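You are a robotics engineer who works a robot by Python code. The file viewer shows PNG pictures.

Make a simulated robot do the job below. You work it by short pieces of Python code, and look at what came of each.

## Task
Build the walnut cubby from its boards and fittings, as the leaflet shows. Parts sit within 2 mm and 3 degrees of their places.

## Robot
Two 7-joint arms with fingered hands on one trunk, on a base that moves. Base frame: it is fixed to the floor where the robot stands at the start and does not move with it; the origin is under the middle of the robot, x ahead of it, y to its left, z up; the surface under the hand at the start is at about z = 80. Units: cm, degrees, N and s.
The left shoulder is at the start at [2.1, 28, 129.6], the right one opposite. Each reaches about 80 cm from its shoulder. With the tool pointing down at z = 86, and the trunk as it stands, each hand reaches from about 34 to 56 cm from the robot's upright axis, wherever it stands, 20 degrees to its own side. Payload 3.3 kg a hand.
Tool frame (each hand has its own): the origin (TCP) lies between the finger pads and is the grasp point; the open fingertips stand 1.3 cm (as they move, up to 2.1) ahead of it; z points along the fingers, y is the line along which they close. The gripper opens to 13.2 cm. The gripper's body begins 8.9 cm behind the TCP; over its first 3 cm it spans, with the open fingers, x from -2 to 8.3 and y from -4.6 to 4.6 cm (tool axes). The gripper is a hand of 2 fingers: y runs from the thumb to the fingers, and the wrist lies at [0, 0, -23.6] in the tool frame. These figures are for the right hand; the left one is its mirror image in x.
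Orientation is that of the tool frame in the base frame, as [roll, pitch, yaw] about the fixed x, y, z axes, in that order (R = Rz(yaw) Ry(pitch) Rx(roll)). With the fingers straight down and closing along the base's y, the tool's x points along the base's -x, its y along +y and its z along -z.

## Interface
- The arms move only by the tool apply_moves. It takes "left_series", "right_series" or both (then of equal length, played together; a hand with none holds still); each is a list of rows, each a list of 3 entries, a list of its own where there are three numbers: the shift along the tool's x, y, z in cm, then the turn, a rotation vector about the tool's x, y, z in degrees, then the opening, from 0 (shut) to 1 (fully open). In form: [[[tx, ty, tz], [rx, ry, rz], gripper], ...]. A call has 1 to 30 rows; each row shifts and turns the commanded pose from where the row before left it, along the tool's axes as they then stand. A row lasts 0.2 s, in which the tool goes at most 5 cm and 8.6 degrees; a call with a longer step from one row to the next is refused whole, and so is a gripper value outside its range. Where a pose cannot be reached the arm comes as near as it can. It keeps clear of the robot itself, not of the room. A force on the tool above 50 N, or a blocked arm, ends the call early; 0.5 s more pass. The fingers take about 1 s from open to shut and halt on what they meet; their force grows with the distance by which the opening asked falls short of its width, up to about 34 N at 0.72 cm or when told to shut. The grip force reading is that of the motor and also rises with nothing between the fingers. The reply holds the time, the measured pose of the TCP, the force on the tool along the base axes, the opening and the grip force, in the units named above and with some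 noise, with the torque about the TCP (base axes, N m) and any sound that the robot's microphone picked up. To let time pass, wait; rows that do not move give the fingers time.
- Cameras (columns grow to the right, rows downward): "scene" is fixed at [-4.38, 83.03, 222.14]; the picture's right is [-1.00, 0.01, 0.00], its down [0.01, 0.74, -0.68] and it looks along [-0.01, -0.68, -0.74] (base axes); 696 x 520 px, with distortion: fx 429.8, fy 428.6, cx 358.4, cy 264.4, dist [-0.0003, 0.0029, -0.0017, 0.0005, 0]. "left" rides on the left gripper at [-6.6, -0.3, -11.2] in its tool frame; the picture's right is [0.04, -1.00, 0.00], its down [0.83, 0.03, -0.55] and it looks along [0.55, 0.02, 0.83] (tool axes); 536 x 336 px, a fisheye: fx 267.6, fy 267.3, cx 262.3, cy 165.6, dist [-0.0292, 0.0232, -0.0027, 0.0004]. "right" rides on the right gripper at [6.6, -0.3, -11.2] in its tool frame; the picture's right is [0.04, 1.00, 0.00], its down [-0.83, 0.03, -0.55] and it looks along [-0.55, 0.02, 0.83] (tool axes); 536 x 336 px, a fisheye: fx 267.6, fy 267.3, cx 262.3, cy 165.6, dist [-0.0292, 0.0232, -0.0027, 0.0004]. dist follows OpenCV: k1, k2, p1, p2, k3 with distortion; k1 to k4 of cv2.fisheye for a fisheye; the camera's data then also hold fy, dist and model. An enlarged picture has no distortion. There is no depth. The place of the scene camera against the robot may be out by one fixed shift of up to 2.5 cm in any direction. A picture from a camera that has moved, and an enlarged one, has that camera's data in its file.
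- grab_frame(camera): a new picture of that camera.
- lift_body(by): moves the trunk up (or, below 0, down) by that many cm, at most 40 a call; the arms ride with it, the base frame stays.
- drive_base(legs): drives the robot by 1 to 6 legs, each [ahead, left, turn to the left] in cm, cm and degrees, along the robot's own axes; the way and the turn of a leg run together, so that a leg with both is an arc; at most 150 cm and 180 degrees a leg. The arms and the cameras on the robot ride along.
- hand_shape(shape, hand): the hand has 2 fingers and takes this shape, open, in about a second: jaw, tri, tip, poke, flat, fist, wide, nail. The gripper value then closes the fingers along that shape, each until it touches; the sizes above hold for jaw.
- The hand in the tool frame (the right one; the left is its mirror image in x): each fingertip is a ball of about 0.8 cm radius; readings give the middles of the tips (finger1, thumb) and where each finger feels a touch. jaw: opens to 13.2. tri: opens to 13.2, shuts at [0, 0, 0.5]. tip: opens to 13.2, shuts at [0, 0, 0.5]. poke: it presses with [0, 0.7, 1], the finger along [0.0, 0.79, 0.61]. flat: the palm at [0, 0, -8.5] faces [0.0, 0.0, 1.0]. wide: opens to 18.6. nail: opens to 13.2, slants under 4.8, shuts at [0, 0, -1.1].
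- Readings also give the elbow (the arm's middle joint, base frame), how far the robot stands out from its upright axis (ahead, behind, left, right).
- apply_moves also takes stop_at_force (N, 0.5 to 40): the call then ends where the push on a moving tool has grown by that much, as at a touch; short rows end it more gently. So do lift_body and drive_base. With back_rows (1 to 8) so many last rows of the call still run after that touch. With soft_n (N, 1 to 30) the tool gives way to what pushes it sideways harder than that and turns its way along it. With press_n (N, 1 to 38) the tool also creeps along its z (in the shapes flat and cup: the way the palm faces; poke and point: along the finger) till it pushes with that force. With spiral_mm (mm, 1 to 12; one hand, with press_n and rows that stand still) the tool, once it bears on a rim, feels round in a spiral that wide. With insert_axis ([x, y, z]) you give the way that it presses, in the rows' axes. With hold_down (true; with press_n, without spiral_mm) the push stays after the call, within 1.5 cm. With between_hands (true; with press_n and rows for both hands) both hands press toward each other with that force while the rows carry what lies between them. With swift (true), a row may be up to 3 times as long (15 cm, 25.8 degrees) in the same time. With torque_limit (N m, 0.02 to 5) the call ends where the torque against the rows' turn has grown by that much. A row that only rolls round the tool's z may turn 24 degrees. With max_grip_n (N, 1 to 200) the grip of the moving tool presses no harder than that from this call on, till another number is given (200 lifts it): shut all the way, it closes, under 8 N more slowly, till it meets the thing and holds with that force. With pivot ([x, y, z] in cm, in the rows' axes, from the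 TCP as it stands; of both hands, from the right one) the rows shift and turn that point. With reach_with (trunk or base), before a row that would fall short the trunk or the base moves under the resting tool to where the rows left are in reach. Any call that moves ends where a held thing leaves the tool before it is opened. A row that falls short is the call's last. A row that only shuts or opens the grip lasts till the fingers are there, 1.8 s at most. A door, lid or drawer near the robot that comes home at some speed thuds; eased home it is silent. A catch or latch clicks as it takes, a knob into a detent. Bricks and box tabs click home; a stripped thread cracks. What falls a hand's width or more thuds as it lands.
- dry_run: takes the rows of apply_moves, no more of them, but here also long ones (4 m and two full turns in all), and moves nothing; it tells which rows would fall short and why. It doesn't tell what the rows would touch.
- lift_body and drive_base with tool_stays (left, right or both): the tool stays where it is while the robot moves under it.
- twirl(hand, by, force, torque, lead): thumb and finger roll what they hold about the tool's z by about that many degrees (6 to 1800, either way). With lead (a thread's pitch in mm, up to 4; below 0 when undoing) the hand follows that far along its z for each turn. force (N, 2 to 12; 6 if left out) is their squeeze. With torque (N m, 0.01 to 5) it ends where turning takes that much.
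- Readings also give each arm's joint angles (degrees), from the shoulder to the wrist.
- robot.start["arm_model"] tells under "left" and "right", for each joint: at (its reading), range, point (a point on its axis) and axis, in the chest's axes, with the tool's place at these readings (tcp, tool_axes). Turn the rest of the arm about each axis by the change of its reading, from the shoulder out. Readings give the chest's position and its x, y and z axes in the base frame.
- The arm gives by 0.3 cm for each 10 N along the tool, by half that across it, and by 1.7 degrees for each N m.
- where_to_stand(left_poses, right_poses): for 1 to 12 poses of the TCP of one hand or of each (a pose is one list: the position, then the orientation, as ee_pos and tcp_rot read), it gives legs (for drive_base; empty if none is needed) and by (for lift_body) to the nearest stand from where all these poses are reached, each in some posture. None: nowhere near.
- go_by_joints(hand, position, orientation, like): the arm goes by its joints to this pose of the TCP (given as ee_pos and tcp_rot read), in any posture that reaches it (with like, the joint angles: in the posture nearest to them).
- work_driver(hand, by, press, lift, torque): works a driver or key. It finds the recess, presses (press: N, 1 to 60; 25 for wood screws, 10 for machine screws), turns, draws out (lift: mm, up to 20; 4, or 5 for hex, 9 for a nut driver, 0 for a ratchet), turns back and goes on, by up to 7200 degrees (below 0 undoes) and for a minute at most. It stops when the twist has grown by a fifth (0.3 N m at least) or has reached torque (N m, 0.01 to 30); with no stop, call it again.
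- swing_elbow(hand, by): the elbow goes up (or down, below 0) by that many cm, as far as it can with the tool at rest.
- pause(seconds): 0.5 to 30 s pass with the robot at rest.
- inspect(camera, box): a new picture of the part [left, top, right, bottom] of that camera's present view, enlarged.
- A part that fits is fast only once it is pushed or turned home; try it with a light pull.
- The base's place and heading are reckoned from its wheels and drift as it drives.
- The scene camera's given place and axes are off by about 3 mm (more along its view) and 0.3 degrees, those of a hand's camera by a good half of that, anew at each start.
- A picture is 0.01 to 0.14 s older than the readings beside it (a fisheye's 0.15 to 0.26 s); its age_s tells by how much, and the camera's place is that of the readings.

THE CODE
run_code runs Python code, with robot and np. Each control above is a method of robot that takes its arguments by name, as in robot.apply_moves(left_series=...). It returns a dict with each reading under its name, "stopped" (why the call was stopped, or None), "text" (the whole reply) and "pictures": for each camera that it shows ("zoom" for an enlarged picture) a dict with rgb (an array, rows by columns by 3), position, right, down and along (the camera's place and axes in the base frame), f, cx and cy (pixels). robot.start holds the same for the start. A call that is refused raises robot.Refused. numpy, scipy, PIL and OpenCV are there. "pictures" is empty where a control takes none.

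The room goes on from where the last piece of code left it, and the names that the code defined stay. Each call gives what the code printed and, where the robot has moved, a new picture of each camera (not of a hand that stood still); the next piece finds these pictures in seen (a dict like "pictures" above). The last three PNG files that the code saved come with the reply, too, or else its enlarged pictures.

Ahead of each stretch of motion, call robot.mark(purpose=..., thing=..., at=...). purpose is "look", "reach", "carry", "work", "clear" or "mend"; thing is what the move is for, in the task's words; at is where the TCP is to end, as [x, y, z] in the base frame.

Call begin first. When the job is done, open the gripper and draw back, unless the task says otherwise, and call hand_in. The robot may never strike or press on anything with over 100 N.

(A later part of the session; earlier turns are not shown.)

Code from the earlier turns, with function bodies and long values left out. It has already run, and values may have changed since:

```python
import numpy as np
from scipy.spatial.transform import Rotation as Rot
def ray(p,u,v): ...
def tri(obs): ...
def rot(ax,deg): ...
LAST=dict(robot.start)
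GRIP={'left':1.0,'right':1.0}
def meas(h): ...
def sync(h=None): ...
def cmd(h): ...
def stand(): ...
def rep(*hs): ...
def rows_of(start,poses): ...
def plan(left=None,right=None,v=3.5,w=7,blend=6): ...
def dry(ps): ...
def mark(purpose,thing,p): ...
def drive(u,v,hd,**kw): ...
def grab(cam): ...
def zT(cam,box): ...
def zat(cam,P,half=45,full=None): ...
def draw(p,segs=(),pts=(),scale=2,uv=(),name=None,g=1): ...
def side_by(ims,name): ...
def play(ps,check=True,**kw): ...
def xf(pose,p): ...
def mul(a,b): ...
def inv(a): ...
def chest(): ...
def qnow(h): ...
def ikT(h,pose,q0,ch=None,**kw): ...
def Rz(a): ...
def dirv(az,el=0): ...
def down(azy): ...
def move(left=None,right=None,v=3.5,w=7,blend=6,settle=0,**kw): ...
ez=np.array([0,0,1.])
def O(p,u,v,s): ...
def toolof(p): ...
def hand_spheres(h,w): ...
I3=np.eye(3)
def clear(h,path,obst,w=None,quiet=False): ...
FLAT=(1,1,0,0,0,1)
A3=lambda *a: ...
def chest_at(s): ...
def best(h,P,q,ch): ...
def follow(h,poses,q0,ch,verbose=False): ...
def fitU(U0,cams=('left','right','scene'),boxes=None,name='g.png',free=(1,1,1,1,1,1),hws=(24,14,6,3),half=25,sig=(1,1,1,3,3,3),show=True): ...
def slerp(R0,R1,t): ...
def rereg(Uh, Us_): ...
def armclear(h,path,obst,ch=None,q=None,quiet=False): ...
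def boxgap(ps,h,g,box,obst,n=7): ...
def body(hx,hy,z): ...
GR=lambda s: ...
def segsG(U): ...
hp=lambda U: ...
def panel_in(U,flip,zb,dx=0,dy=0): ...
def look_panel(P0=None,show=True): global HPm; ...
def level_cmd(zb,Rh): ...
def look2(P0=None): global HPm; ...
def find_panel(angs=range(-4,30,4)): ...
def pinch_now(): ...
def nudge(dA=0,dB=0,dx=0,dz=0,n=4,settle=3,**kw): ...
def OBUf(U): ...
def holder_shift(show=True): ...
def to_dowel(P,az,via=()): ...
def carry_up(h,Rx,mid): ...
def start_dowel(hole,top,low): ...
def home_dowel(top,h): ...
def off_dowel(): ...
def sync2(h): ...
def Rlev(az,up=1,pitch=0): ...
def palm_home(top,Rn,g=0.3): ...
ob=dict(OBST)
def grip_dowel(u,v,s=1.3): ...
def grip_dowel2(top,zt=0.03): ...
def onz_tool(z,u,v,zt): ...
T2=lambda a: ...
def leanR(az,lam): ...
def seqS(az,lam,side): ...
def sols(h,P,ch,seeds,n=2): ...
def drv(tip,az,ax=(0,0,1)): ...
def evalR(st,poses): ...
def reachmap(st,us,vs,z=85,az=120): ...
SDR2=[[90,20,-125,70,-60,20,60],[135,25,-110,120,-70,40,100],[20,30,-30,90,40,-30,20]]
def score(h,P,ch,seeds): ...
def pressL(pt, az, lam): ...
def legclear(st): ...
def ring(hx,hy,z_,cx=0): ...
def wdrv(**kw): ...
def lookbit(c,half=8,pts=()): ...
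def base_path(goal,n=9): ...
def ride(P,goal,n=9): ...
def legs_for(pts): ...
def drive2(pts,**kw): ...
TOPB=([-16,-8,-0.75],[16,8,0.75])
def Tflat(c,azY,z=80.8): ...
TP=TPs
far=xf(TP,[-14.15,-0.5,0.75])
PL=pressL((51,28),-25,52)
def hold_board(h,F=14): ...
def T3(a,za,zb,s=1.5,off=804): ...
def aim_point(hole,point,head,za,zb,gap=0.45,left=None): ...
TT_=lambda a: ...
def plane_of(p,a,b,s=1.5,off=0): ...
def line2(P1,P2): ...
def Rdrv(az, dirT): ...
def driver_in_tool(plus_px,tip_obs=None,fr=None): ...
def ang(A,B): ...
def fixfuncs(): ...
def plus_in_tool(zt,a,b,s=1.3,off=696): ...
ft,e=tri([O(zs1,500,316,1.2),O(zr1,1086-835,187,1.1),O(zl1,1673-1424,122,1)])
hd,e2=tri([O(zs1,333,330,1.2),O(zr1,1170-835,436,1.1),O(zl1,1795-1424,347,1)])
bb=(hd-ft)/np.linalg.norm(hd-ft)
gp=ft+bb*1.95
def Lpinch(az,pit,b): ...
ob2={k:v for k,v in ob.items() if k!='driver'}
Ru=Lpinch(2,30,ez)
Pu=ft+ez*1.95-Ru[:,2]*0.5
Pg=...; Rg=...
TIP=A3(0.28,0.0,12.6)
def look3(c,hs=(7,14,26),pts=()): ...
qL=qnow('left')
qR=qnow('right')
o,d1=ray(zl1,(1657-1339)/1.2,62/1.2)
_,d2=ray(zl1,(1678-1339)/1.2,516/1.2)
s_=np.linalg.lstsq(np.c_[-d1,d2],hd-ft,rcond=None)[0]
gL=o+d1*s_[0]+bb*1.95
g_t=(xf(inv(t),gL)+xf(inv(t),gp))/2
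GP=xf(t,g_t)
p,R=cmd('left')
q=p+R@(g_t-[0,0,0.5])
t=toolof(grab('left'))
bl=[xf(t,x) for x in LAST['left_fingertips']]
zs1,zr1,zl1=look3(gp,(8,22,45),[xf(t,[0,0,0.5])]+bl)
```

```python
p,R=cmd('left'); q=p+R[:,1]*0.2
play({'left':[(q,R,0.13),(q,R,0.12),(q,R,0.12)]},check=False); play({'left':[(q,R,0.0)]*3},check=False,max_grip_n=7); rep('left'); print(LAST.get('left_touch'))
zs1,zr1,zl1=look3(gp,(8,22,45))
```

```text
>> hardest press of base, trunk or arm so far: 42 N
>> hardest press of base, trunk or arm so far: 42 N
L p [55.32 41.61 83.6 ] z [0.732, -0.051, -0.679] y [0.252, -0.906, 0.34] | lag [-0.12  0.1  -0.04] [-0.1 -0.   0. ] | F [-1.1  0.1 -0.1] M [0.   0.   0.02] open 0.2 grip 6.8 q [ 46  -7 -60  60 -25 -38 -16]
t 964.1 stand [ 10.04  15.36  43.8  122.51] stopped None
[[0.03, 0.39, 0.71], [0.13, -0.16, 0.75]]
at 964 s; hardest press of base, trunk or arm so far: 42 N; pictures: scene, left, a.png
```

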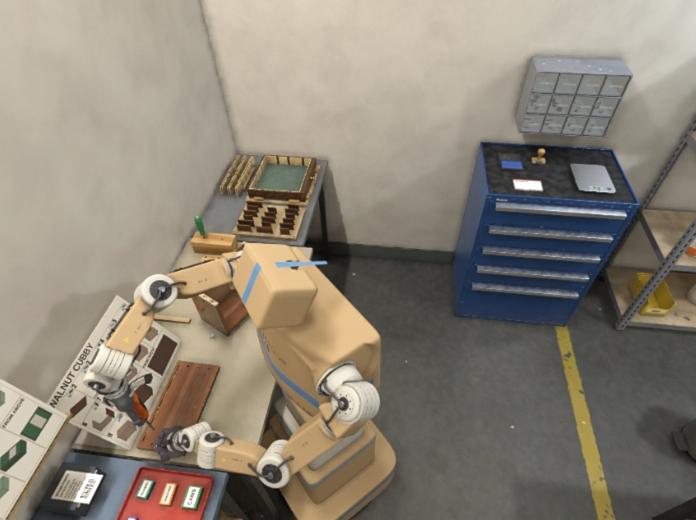

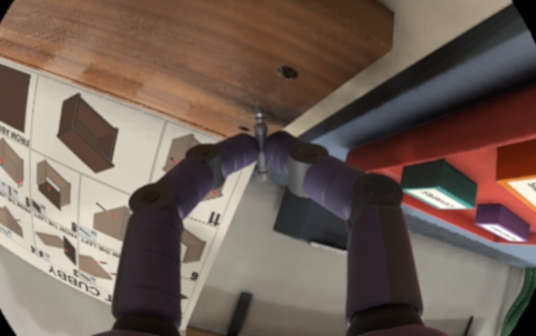

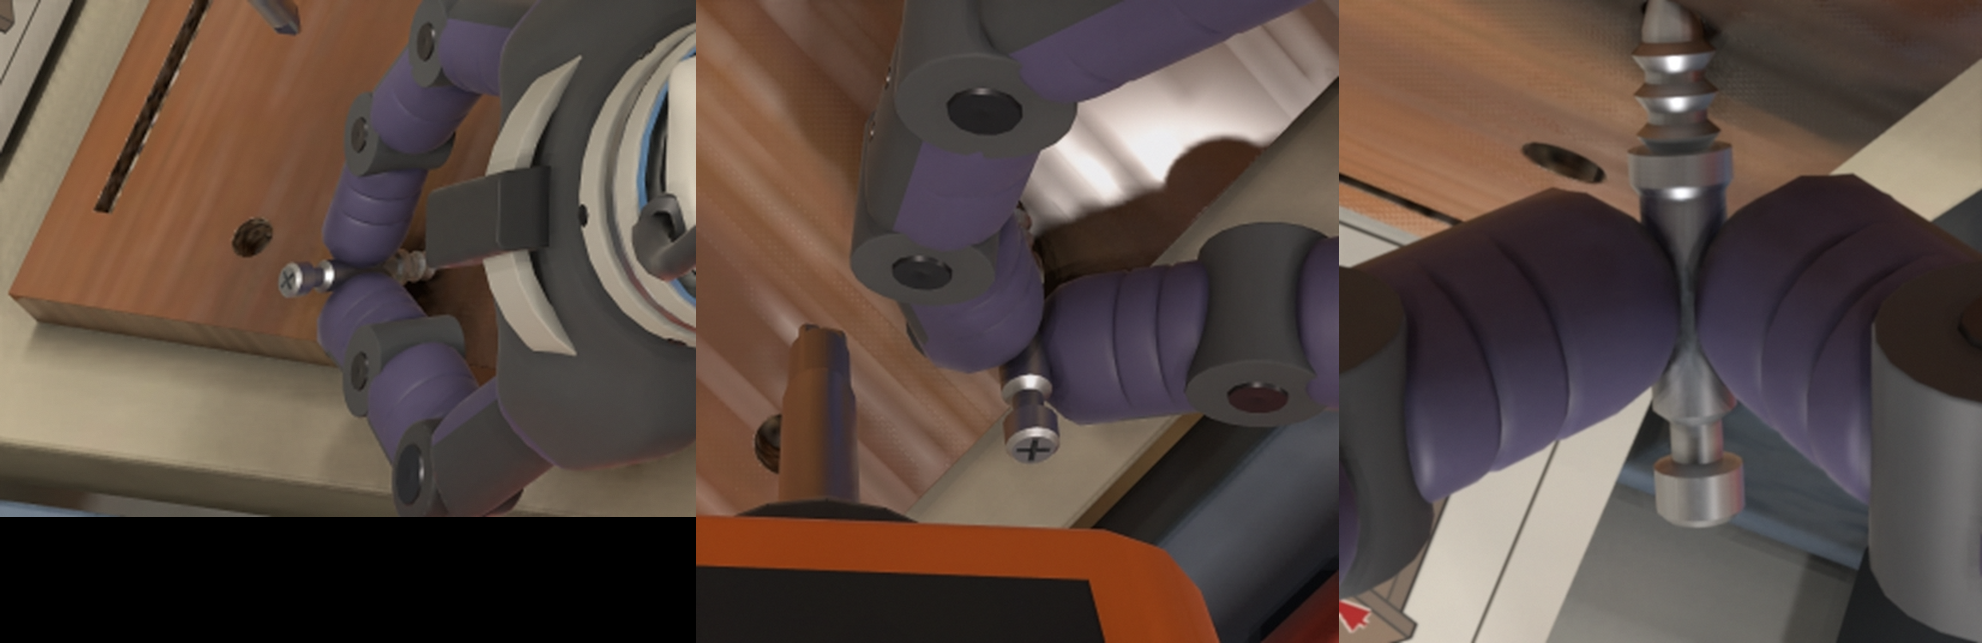

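```python
hd2,e=tri([O(zs1,289,279,1.0),O(zr1,1031-696,449,1.2),O(zl1,1699-1339,510,1.2)]); b2_=(hd2-ft)/np.linalg.norm(hd2-ft); t=toolof(zl1); bt=t[1].T@b2_; print(hd2,e,bt,np.degrees(np.arcsin(-bt[2])))
pit_f=28.0; lean=pit_f-np.degrees(np.arcsin(-bt[2])); azf=4
bf=Rz(azf)@A3(np.sin(np.radians(lean)),0,np.cos(np.radians(lean))); zf=Rz(azf)@A3(np.cos(np.radians(pit_f)),0,-np.sin(np.radians(pit_f)))
Rf_=Rot.align_vectors([bf,zf],[bt,[0,0,1]],weights=[3,1])[0].as_matrix(); dR=Rf_@t[1].T; print('lean',lean,ang(t[1],Rf_))
p,R=cmd('left'); pv=ft+(p-t[0])-b2_*0.1
way=[(pv+slerp(I3,dR,k)@(p-pv)-ez*0.06*k,slerp(I3,dR,k)@R,0.0) for k in(0.25,0.5,0.75,1)]
ps=plan(left=way,v=0.4,w=3,blend=0.05); ps['left']+=[ps['left'][-1]]*2
clear('left',[(x[0],x[1],0.05) for x in ps['left']],ob2); armclear('left',ps['left'][::3],ob2); print(len(ps['left']))
S_=hand_spheres('left',0.5); X_=S_[:,:3]@ps['left'][-1][1].T+ps['left'][-1][0]; print('camera low',(X_[-4:,2]-S_[-4:,3]).round(1),X_[-4].round(1)); dry(ps)
```

```text
[56.77 42.17 84.35] [0.125, 0.072, 0.081] [ 0.97 -0.03 -0.25] 14.571922989123463
lean 13.428077010876537 29.208420334399207
left {'table': (1.4, 11, [-6.6, -0.3, -11.4]), 'top': (0.5, 0, [-0.0, -1.1, 0.5])}
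left arm {}
14
camera low [81.5 82.2 85.2 91.3] [41.8 40.2 83.4]
dry(14): every row is in reach
left fingertips at the last pose, as now bent (base frame): [[60.3, 32.7, 83.5], [60.4, 34.4, 83.6]]
at 964 s; hardest press of base, trunk or arm so far: 42 N; pictures: scene
```

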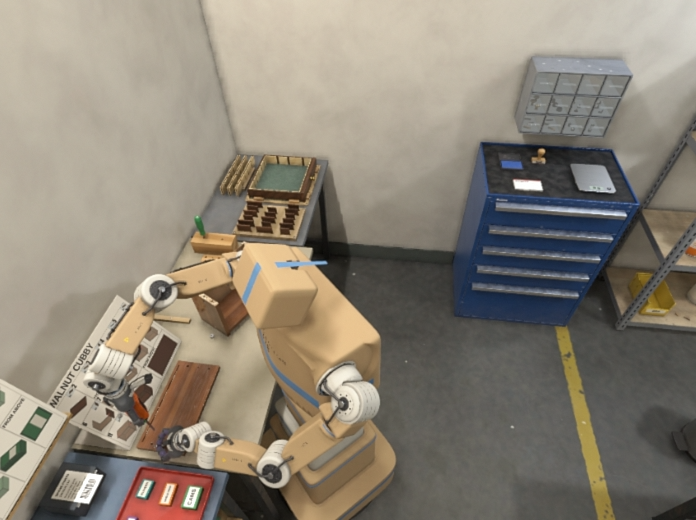

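```python
way=[(pv+slerp(I3,dR,k)@(p-pv)-ez*0.04*k-dirv(azf)*0.25*k*k,slerp(I3,dR,k)@R,0.0) for k in(0.25,0.5,0.75,1)]
r=move(left=way,v=0.4,w=3,blend=0.05,settle=2); rep('left'); print(LAST.get('left_touch'))
zs1,zr1,zl1=look3(ft+ez*1.7,(8,22,55))
```

```text
>> hardest press of base, trunk or arm so far: 42 N
L p [54.66 40.66 83.9 ] z [0.88, 0.067, -0.47] y [0.061, -0.998, -0.028] | lag [-0.07  0.06  0.12] [ 0.  -0.3  0.3] | F [ 0.5 -0.2 -0.4] M [-0.    0.01  0.02] open 0.0 grip 7.0 q [ 46  -1 -86  69   9 -34 -37]
t 967.0 stand [ 10.04  15.36  43.8  122.51] stopped None
[[0.06, 0.3, 0.81], [0.07, -0.22, 0.73]]
at 967 s; hardest press of base, trunk or arm so far: 42 N; pictures: scene, left, a.png
```

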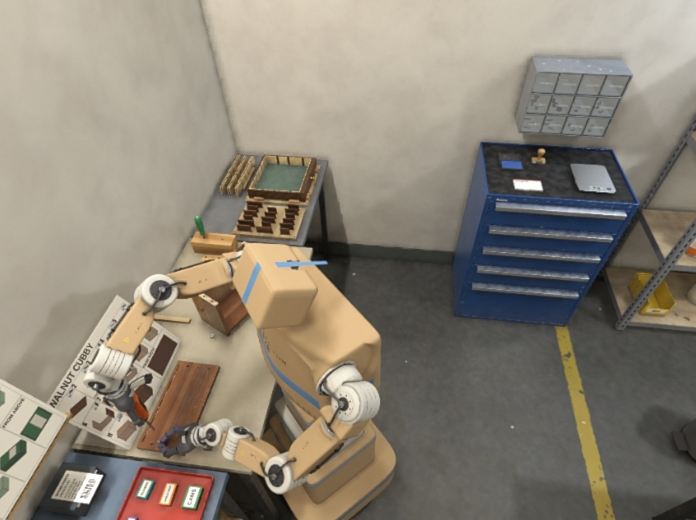

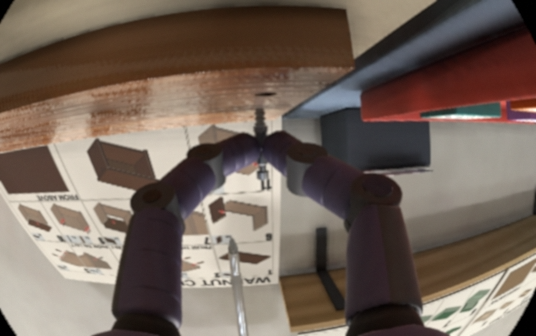

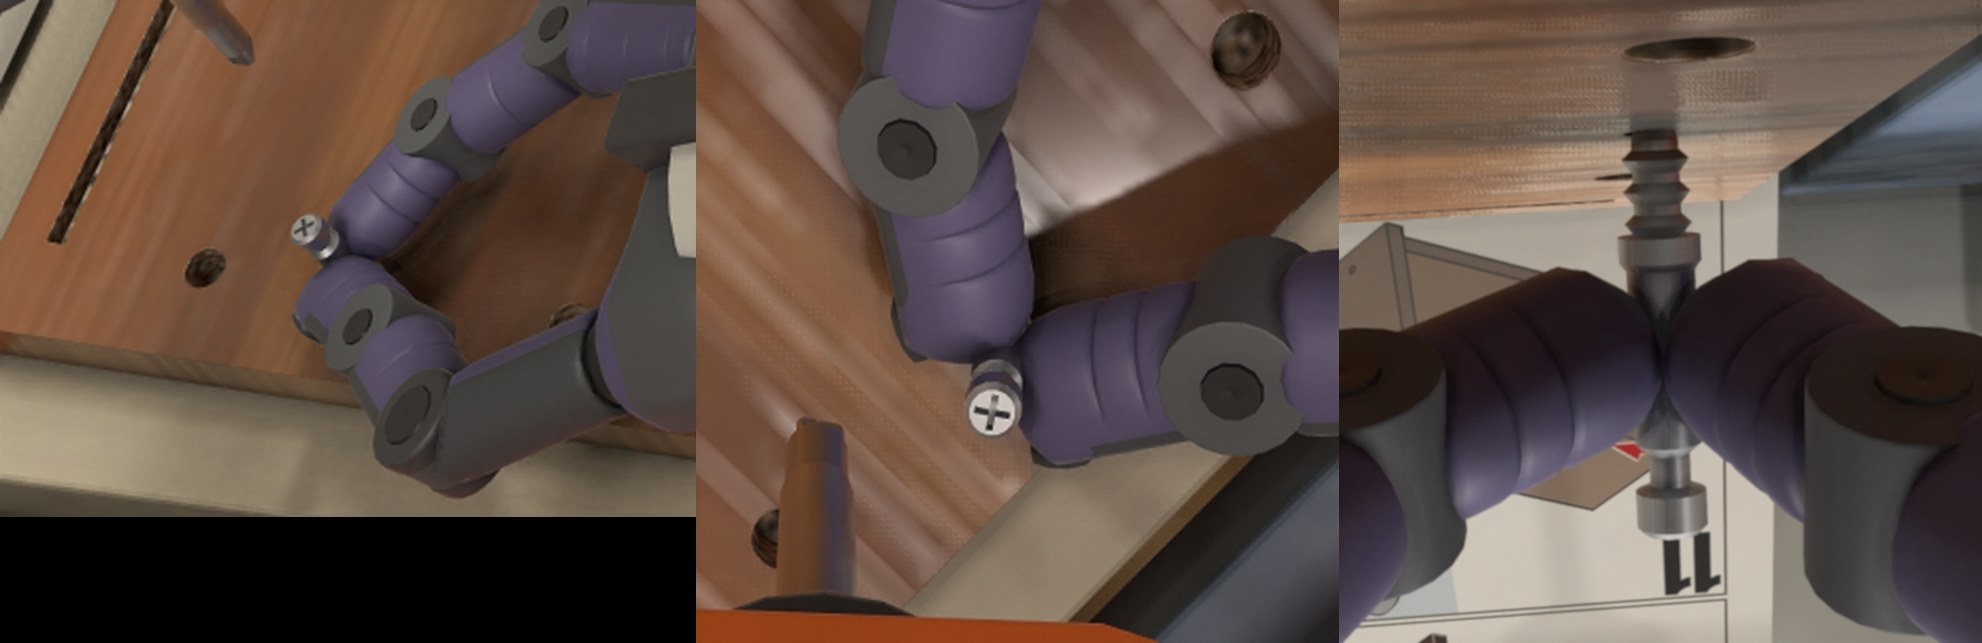

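```python
hd3,e=tri([O(zs1,305,229,1.0),O(zr1,993-696,412,1.2),O(zl1,1673-1339,535,1.2)]); b3=(hd3-ft)/np.linalg.norm(hd3-ft); print(hd3,e,b3)
t=toolof(zr1); tipw=xf(t,TIP)
za=zT('right',[252,68,272,88]); zb=zat('left',[tipw+ez*0.3],16); zc=zat('scene',[tipw],3)
side_by([draw(za,scale=1.2,g=0.7,pts=[tipw]),draw(zb,scale=1.2,pts=[tipw]),draw(zc,scale=0.9,pts=[tipw])],'a.png')
```

```text
[55.82 40.64 85.19] [0.033, 0.031, 0.008] [ 0.13 -0.    0.99]
at 967 s; hardest press of base, trunk or arm so far: 42 N; pictures: a.png
```

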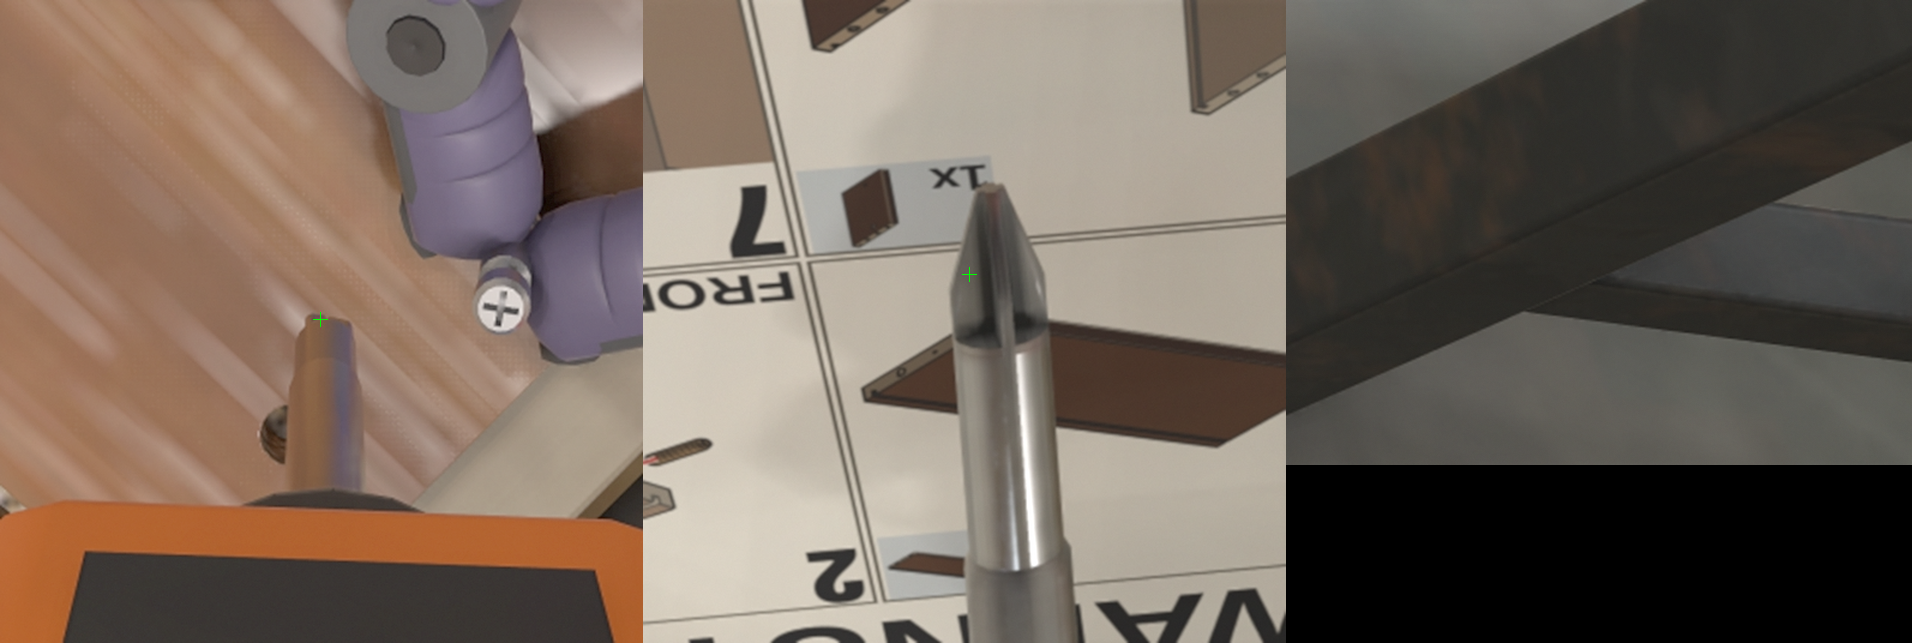

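```python
tipw,e=tri([O(za,327,335,1.2),O(zb,990-643,185,1.2)]); t=toolof(za); TIP=xf(inv(t),tipw); print(TIP,e)
hdL,e=tri([O(zr1,993-696,412,1.2),O(zl1,1673-1339,535,1.2)]); print(hdL,e)
p,R=cmd('right'); off=p-t[0]; Rn=rot([0,1,0],3)@down(171); print(Rn[:,2])
goal=hdL+ez*0.45-Rn@TIP+off*0; mark('mend','cam bolt',goal)
ps=plan(right=[(hdL+ez*1.6+[0,-0.2,0]-slerp(R,Rn,0.85)@TIP,slerp(R,Rn,0.85)),(goal,Rn)],v=1.5,w=8,blend=0.5); ps['right']+=[ps['right'][-1]]*2
print(np.round([xf(x[:2],TIP) for x in ps['right']],1).tolist()); play(ps); rep('right'); print(LAST.get('left_touch'))
zr=zT('right',[246,62,278,94]); zl=zat('left',[hdL+ez*0.3],20); side_by([draw(zr,scale=1.5),draw(zl,scale=1.5)],'a.png')
```

```text
[ 0.03  0.04 13.08] [0.043, 0.043]
[55.84 40.65 85.18] [0.012, 0.012]
[-0.05  0.   -1.  ]
[[56.6, 38.9, 88.4], [56.5, 39.1, 88.2], [56.4, 39.5, 87.8], [56.2, 39.8, 87.5], [56.0, 40.1, 87.2], [55.9, 40.4, 86.8], [55.8, 40.6, 86.0], [55.8, 40.7, 85.6], [55.8, 40.7, 85.6], [55.8, 40.7, 85.6]]
>> hardest press of base, trunk or arm so far: 42 N
>> stopped in row 2 (left hand): the held thing left the tool; the commanded pose is now the measured one
R p [ 56.74  38.66 101.69] z [-0.002, 0.0, -1.0] y [-0.649, 0.76, 0.002] | lag [0. 0. 0.] [0. 0. 0.] | F [ 0.5  0.7 -2.5] M [ 0.02  0.01 -0.01] open 3.64 grip 33.9 q [ 116   -2 -128   54  -73   42   57]
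t 967.8 stand [ 10.04  15.36  43.8  122.51] stopped stopped in row 2 (left hand): the held thing left the tool; the commanded pose is now the measured one
None
at 968 s; hardest press of base, trunk or arm so far: 42 N; pictures: scene, a.png
```

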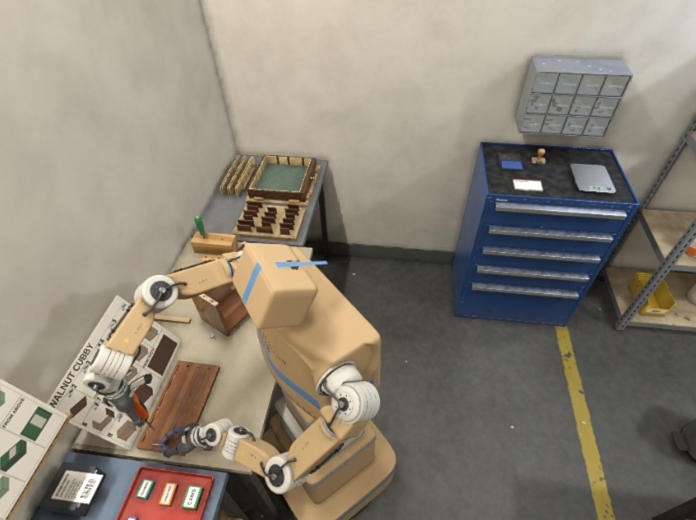

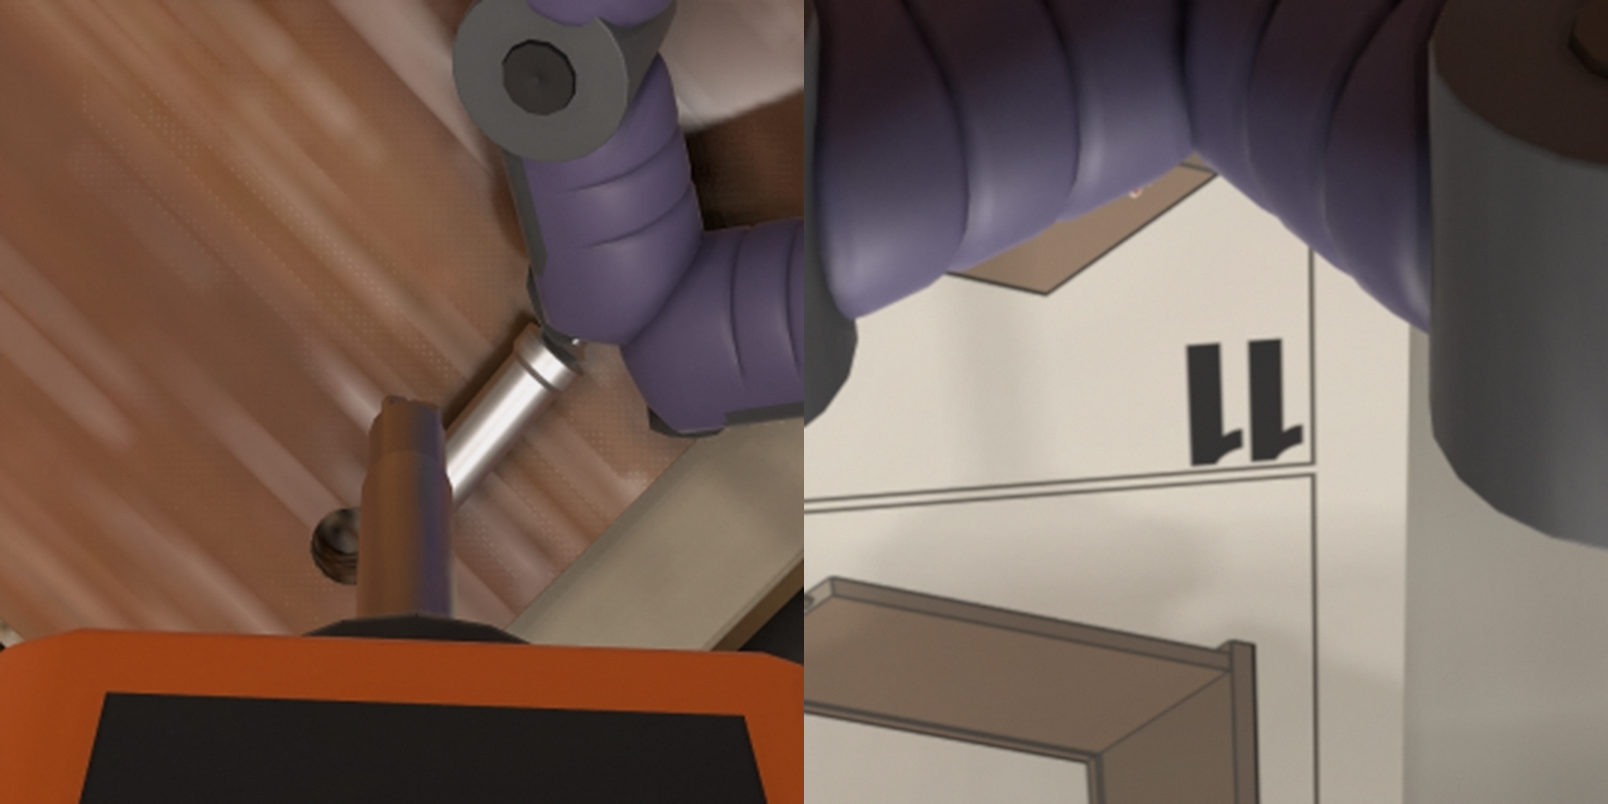

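```python
zs1,zr1,zl1=look3(ft+[2,0.3,0.3],(14,34,55)); print(robot.grab_frame(camera='scene').get('clock'))
```

```text
None
at 968 s; hardest press of base, trunk or arm so far: 42 N; pictures: a.png
```

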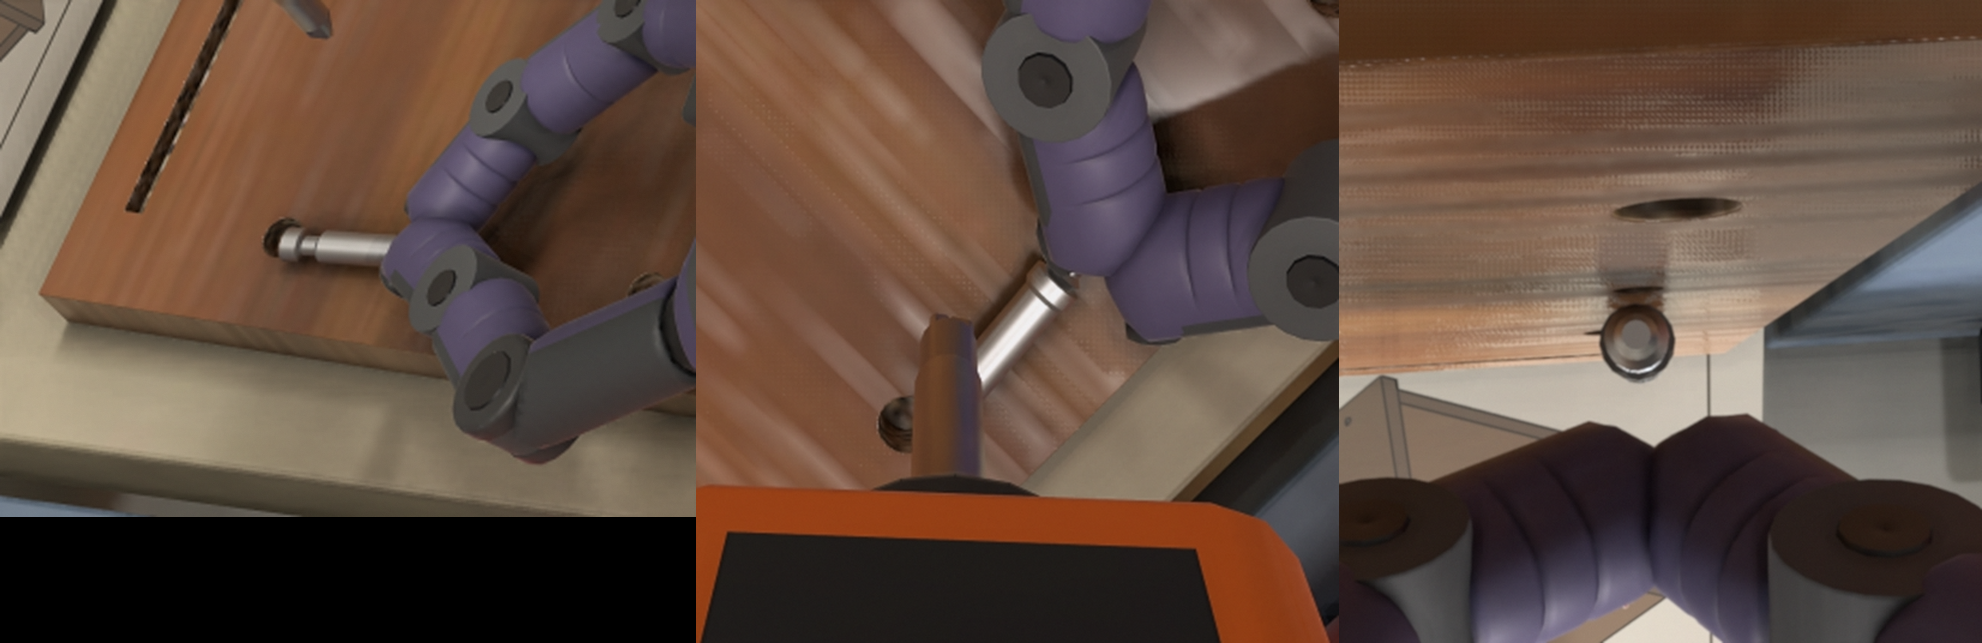

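```python
sync('left'); sync('right'); GRIP['left']=0.0; pl,Rl=cmd('left'); ch=chest()
for az in(-25,-40,-55):
    P0_=pressL((51.5,28.5),az,50); P1_=(P0_[0]-[17,0,0],P0_[1])
    ps=plan(left=[(pl+ez*2.5+[-1,0,0],Rl,0.1),(P0_[0]+ez*3.5,P0_[1],0.42),(P0_[0],P0_[1],0.42),(P1_[0],P1_[1],0.42),(P1_[0]+ez*5,P1_[1],0.42)],v=3,blend=1)
    print(az,robot.dry_run(left_series=rows_of(cmd('left'),ps['left'][:30]))['text'].split('\n')[0][:200],len(ps['left']))
print('nail pick and level insert')
for azp in(90,270):
    way=[(A3(40.3,40.6,84),down(azp)),(A3(40.3,40.6,81.4),down(azp))]+[(A3(40.3-5*k,40.6,81.4+5*np.sin(np.pi*k*0.75)),rot([0,1,0],-80*k)@down(azp)) for k in(0.33,0.66,1)]
    q_=qnow('left')+(A3(0,0,0).tolist()+[0,0,0,180 if azp==90 else 0]); print(azp); follow('left',way,q_,ch,verbose=True)
for u_ in(38.3,): print(sols('right',(A3(u_,40.6,98),down(140)),ch,SDR2))
```

```text
-25 every row is in reach 16
-40 every row is in reach 18
-55 every row is in reach 20
nail pick and level insert
90
    [40.3 40.6 84. ] [  36  -23  -21   63  -31 -108  109] e5.1 m0 gap0.7
    [40.3 40.6 81.4] [  34  -23  -30   61  -10 -102   94] e2.1 m0 gap-0.0
    [38.6 40.6 84.9] [ 25 -12 -58  94  81 -97  28] e0.0 m3 gap-0.8
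    [37.  40.6 86.4] [ 48  28 -94 118   2 -56 152] e0.0 m19 gap4.1
    [35.3 40.6 84.9] [ 19  30 -88 103  37 -10 115] e0.0 m41 gap6.1
270
    [40.3 40.6 84. ] [ 61 -23 -26  26 -84 -80 -14] e3.7 m0 gap7.5
    [40.3 40.6 81.4] [ 56 -23 -28  29 -76 -80 -23] e2.2 m0 gap6.4
    [38.6 40.6 84.9] [  22  -11  -54   97   64  -95 -140] e0.0 m12 gap-1.3
    [37.  40.6 86.4] [  53   28 -100  118    3  -56  -24] e0.0 m26 gap4.2
    [35.3 40.6 84.9] [ 20  30 -89 103  38 -10 -64] e0.0 m41 gap6.1
[([115, -11, -112, 79, -67, 28, 85], 12, 9)]
at 968 s; hardest press of base, trunk or arm so far: 42 N; pictures: scene
```

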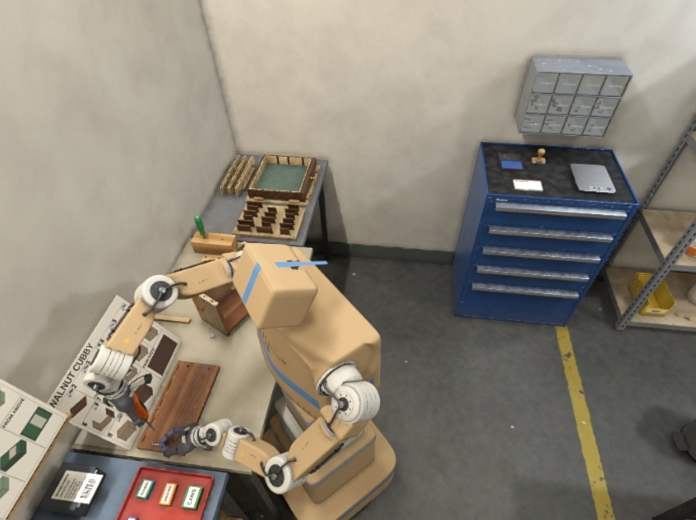

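```python
def dryway(h,way,n=30,**kw):
    ps=plan(**{h:way},**kw)[h]; N=len(ps); idx=np.unique(np.round(np.linspace(-1,N-1,min(N,n)+1)).astype(int))[1:]
    tx=robot.dry_run(**{h+'_series':rows_of(cmd(h),[ps[i] for i in idx])})['text'].split('\n')[0]; return N,tx[:260]
P0_=pressL((51.5,28.5),-25,50); P1_=(P0_[0]-[17,0,0],P0_[1])
for azp in(270,90):
    Rd=down(azp); pre=[(P1_[0],P1_[1],0.4),(P1_[0]+ez*6,P1_[1],0.4)]
    if azp==90: pre+=[(A3(37,34,92),slerp(P1_[1],down(245),0.7),0.4),(A3(38,37,92),down(170),0.4)]
    pick=[(A3(40.3,40.6,87),Rd),(A3(40.3,40.6,81.4),Rd)]
    up=[(A3(40.3-5*k,40.6,81.4+5*np.sin(np.pi*k*0.75)),rot([0,1,0],-80*k)@Rd) for k in(0.33,0.66,1)]
    print(azp,dryway('left',pre+pick,blend=1)); print(azp,dryway('left',pre+pick+up,blend=1))
print(sols('left',(A3(40.3,40.6,81.4),down(270)),ch,[[100,-5,-120,70,-60,20,0],[80,-5,-100,70,-60,-20,0]]))
```

```text
270 (20, "left hand would fall short: row 18, 19, 20 (row 18: the arm would meet the robot's body; short by 1.8 cm and 3.0 degrees; the last pose is in reach with the trunk moved by -35.0 cm; with reach_with the robot looks for a place from which the rows are in reach)")
270 (31, "left hand would fall short: row 16, 17, 18 (row 16: the arm would meet the robot's body; short by 0.3 cm and 1.0 degrees; another posture of the arm reaches the last pose; with reach_with the robot looks for a place from which the rows are in reach)")
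90 (39, "left hand would fall short: row 19, 20, 21, 22, 23, 24, 25, 26, 27, 28, 29, 30 (row 19: the arm would meet the robot's body; short by 0.1 cm and 4.0 degrees; the last pose is in reach with the trunk moved by -35.0 cm; with reach_with the robot looks for a plac")
90 (51, "left hand would fall short: row 15, 16, 17, 18, 19, 20, 21, 22, 28, 29, 30 (row 15: the arm would meet the robot's body; short by 0.1 cm and 3.0 degrees; another posture of the arm reaches the last pose; with reach_with the robot looks for a place from which t")
[]
at 968 s; hardest press of base, trunk or arm so far: 42 N; pictures: scene
```

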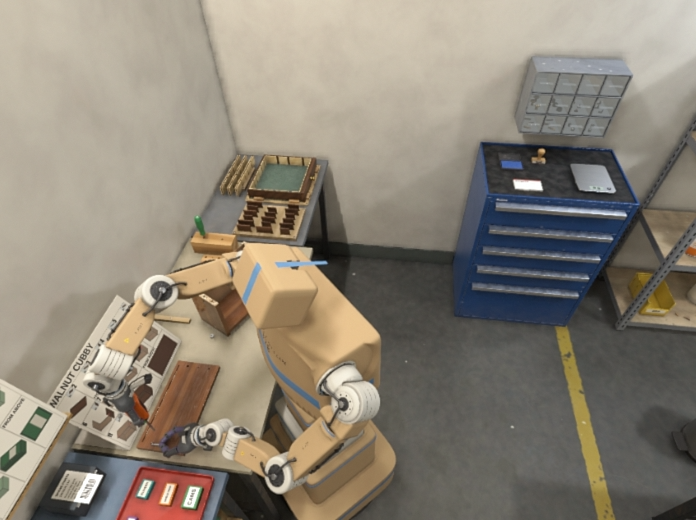

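```python
def base_path2(pts,n=6):
    s=np.array(stand()[:3]); out=[]
    for (a,l,tn),g in zip(legs_for(pts),pts):
        for k in np.linspace(0,1,n)[1:]:
            tt=np.radians(tn*k); M=np.eye(2) if abs(tt)<1e-4 else np.array([[np.sin(tt),np.cos(tt)-1],[1-np.cos(tt),np.sin(tt)]])/tt
            d=Rz(s[2])[:2,:2]@M@[a*k,l*k]; out.append((s[0]+d[0],s[1]+d[1],s[2]+tn*k))
        s=np.array(g,float)
    return out
S9=(10.3,7,9); bp=base_path2([S9]); print(np.round(bp,1).tolist(),[float(legclear(b)) for b in bp])
ch=chest_at(S9+(122.5,))
Rd=down(90); way=[(A3(55,40.6,88),Rlev(4,1,28)),(A3(57.6,40.6,86),Rd),(A3(57.6,40.6,81.4),Rd)]+[(A3(57.6-6*k,40.6,81.4+4*np.sin(np.pi*k*0.75)),rot([0,1,0],-79*k)@Rd) for k in(0.33,0.66,1)]
follow('left',way[1:],[50,10,-40,60,-30,-70,130],ch,verbose=True)
s=stand(); relR=mul(inv((A3(s[0],s[1],0),Rz(s[2]))),meas('right')); pathR=[mul((A3(b[0],b[1],0),Rz(b[2])),relR)+(0.3,) for b in bp]
clear('right',pathR,ob2); boxgap({'right':pathR},'right',(A3(0,0,0),I3),([-2.1,-2.1,-9],[2.1,2.1,13.1]),ob2); print(xf(pathR[-1][:2],TIP))
```

```text
[[10.5, 13.7, 36.8], [10.8, 12.0, 29.9], [10.8, 10.4, 22.9], [10.7, 8.7, 16.0], [10.3, 7.0, 9.0]] [2.2, 1.3, 0.3, 0.8, 2.6]
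    [57.6 40.6 86. ] [ 63   3   7  31 -68 -95 142] e0.0 m16 gap15.1
    [57.6 40.6 81.4] [ 58   4   0  32 -52 -87 131] e0.0 m26 gap14.3
    [55.6 40.6 84.2] [ 24  -3  -8  93  47 -91  44] e0.0 m20 gap5.2
    [53.6 40.6 85.4] [  0  11  -1 112 -23 -55 113] e0.0 m31 gap10.5
    [51.6 40.6 84.2] [  2  39 -53  99  39 -11 123] e0.0 m44 gap14.8
right {'B': (4.8, 4, [0.0, -3.8, -1.5]), 'panel': (5.6, 4, [0.0, -3.8, -1.5])}
held {'B': (5.2, 4), 'leaflet': (5.1, 2)}
[61.9  -0.46 88.61]
at 968 s; hardest press of base, trunk or arm so far: 42 N; pictures: none, as the robot has not moved
```

```python
pts=[(9.8,9.5,32),S9]; bp=base_path2(pts); print([float(legclear(b)) for b in bp],max(b[0] for b in bp))
pl,Rl=cmd('left'); mark('mend','cam bolt',A3(57.6,40.6,81.4))
move(left=[(pl+[-0.7,0,2],Rl,0.05),(pl+[-4,0,7],slerp(Rl,Rlev(4,1,45),1.0),0.2)],v=2.5,blend=1); rep('left')
r=drive2(pts,tool_stays='left'); rep('left'); rep('right')
TPs,pics=fitU(TP,['scene'],boxes=(TOPB,),free=FLAT,show=False); print(TPs[0],np.degrees(np.arctan2(TPs[1][1,1],TPs[1][0,1])))
TPh,pics=fitU(TPs,['right','left'],boxes=(TOPB,),free=FLAT,show=True,name='b.png',hws=(40,24,14,6,3)); print(TPh[0],np.degrees(np.arctan2(TPh[1][1,1],TPh[1][0,1])))
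```

```text
[2.9, 3.3, 3.6, 3.9, 4.0, 2.8, 2.0, 1.7, 1.9, 2.6] 10.300000000000088
>> hardest press of base, trunk or arm so far: 42 N
L p [50.75 40.57 90.88] z [0.705, 0.055, -0.707] y [0.073, -0.997, -0.004] | lag [ 0.09 -0.08 -0.01] [0.2 0.  0.2] | F [-0.6  0.   1. ] M [0.02 0.03 0.01] open 2.55 grip 0.0 q [ 45  -4 -55  86 -42 -63 -22]
t 969.6 stand [ 10.03  15.37  43.8  122.51] stopped None
>> hardest press of base, trunk or arm so far: 42 N
L p [50.77 40.2  90.73] z [0.704, 0.051, -0.708] y [0.068, -0.998, -0.004] | lag [0. 0. 0.] [0. 0. 0.] | F [-0.1 -0.  -0.6] M [-0.01  0.02  0.03] open 2.55 grip 0.0 q [ 28  39 -26 125 -84 -64  31]
t 975.4 stand [ 10.56   6.64   8.6  122.62] stopped None
R p [ 61.75  -0.66 101.65] z [-0.003, -0.0, -1.0] y [-0.094, 0.996, -0.0] | lag [0. 0. 0.] [0. 0. 0.] | F [-0.8 -0.7 -3.5] M [-0.01 -0.01  0.01] open 3.64 grip 34.2 q [ 116   -2 -128   54  -73   42   57]
t 975.4 stand [ 10.56   6.64   8.6  122.62] stopped None
fit: d [ 0.02 -0.    0.    0.    0.   -0.03] inliers 118/119
[55.48 26.38 80.8 ] -1.4093350349292944
fit: d [ 0.1  -0.31  0.    0.    0.    0.27] inliers 115/115
[55.58 26.07 80.8 ] -1.1347893540171075
at 975 s; hardest press of base, trunk or arm so far: 42 N; pictures: scene, right, left, b.png
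```

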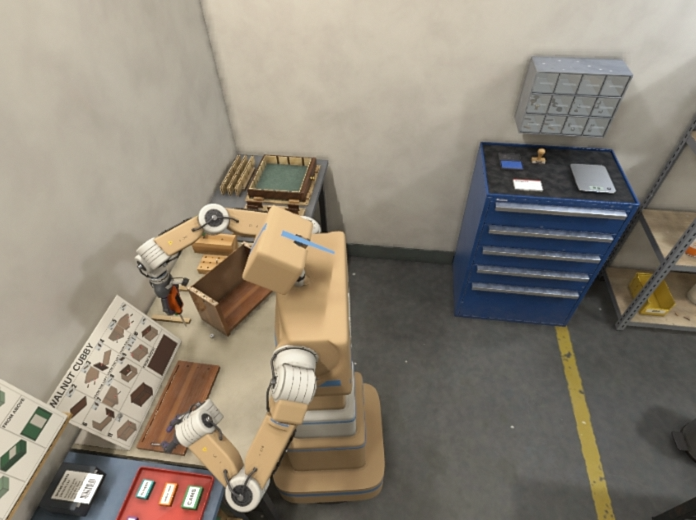

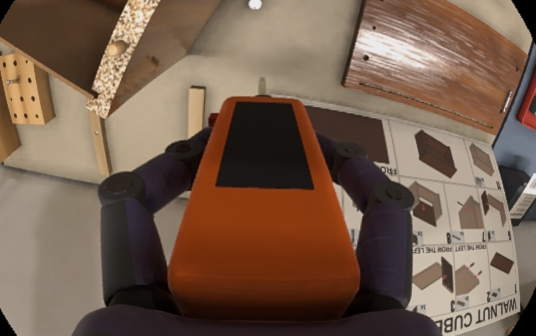

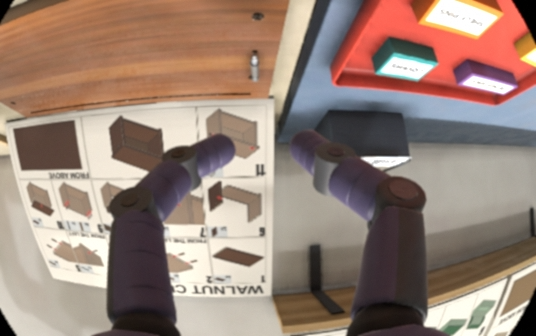

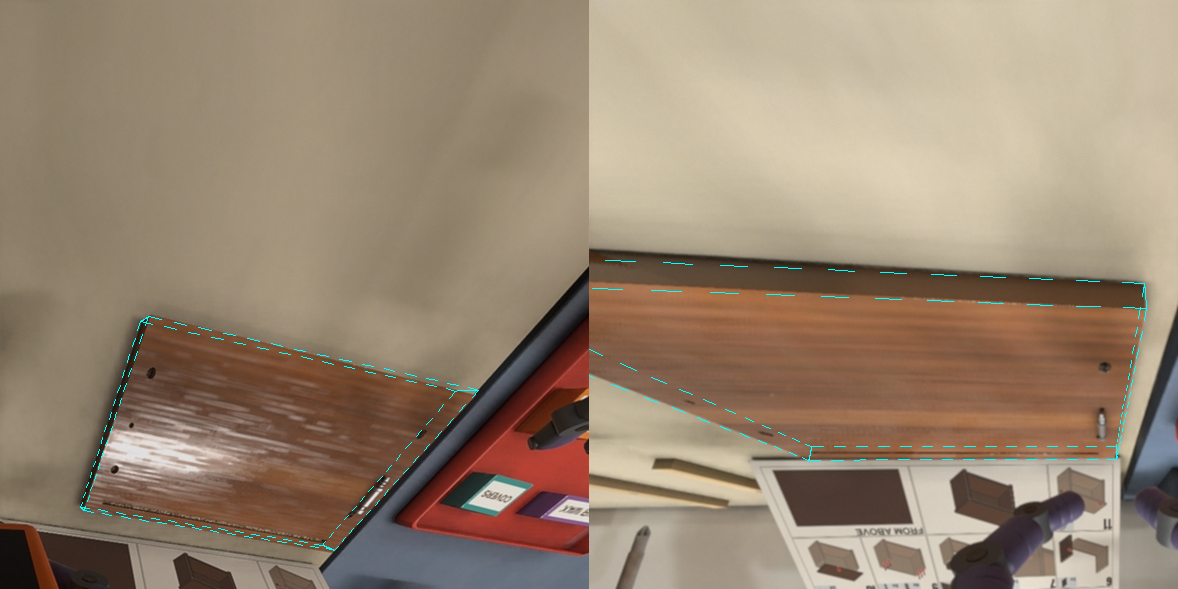

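```python
rereg(TPh,TPs); TP=TPs; ob['top']=(TP,TOPB); ob2={k:v for k,v in ob.items() if k!='driver'}
h3=xf(TP,[-14.15,-4.5,0.75]); far=xf(TP,[-14.15,-0.5,0.75]); near=xf(TP,[14.15,-0.5,0.75])
zs1,zr1,zl1=look3(A3(57.2,40.6,81.95),(10,22,30),[far,h3])
pl,Rl=cmd('left'); Rd=down(90); gb=A3(57.9,40.6,81.35)
for sgn in(1,-1):
    mids=[(pl+(gb+ez*5-pl)*k,slerp(Rl,down(274),k)@rot([0,0,1],sgn*k*(176 if sgn>0 else 184)),0.3) for k in(0.25,0.5,0.75)]
    pre=mids+[(gb+ez*5,Rd,0.15),(gb,Rd,0.13)]
    up=[(gb+ez*2.5,Rd)]+[(gb+[-6*k,0,3+1.3*np.sin(np.pi*k*0.75)],rot([0,1,0],-79*k)@Rd) for k in(0.33,0.66,1)]+[(gb+[-6,0,2.1],rot([0,1,0],-79)@Rd)]
    print(sgn,round(ang(mids[-1][1],Rd)),dryway('left',pre,blend=1)); print(sgn,dryway('left',pre+up,blend=1))
```

```text
rereg: yaw 0.27 shift at object [ 0.1  -0.31  0.  ]
1 53 (31, 'every row is in reach')
1 (43, 'left hand would fall short: row 27, 28, 29, 30 (row 27: joint 3, 7 at its end (1 is at the shoulder); short by 0.5 cm and 5.0 degrees; another posture of the arm reaches the last pose; with reach_with the robot looks for a place from which the rows are in reac')
-1 40 (30, 'left hand would fall short: row 23, 24, 25, 26, 27 (row 23: joint 5, 7 at its end (1 is at the shoulder); short by 0.2 cm and 5.0 degrees; another posture of the arm reaches the last pose; with reach_with the robot looks for a place from which the rows are in ')
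-1 (42, 'left hand would fall short: row 17, 18, 19, 20, 21, 22, 23, 24, 25, 26, 27, 28, 29, 30 (row 17: joint 5, 7 at its end (1 is at the shoulder); short by 0.6 cm and 13.0 degrees; another posture of the arm reaches the last pose; with reach_with the robot looks fo')
at 975 s; hardest press of base, trunk or arm so far: 42 N; pictures: scene, a.png
```

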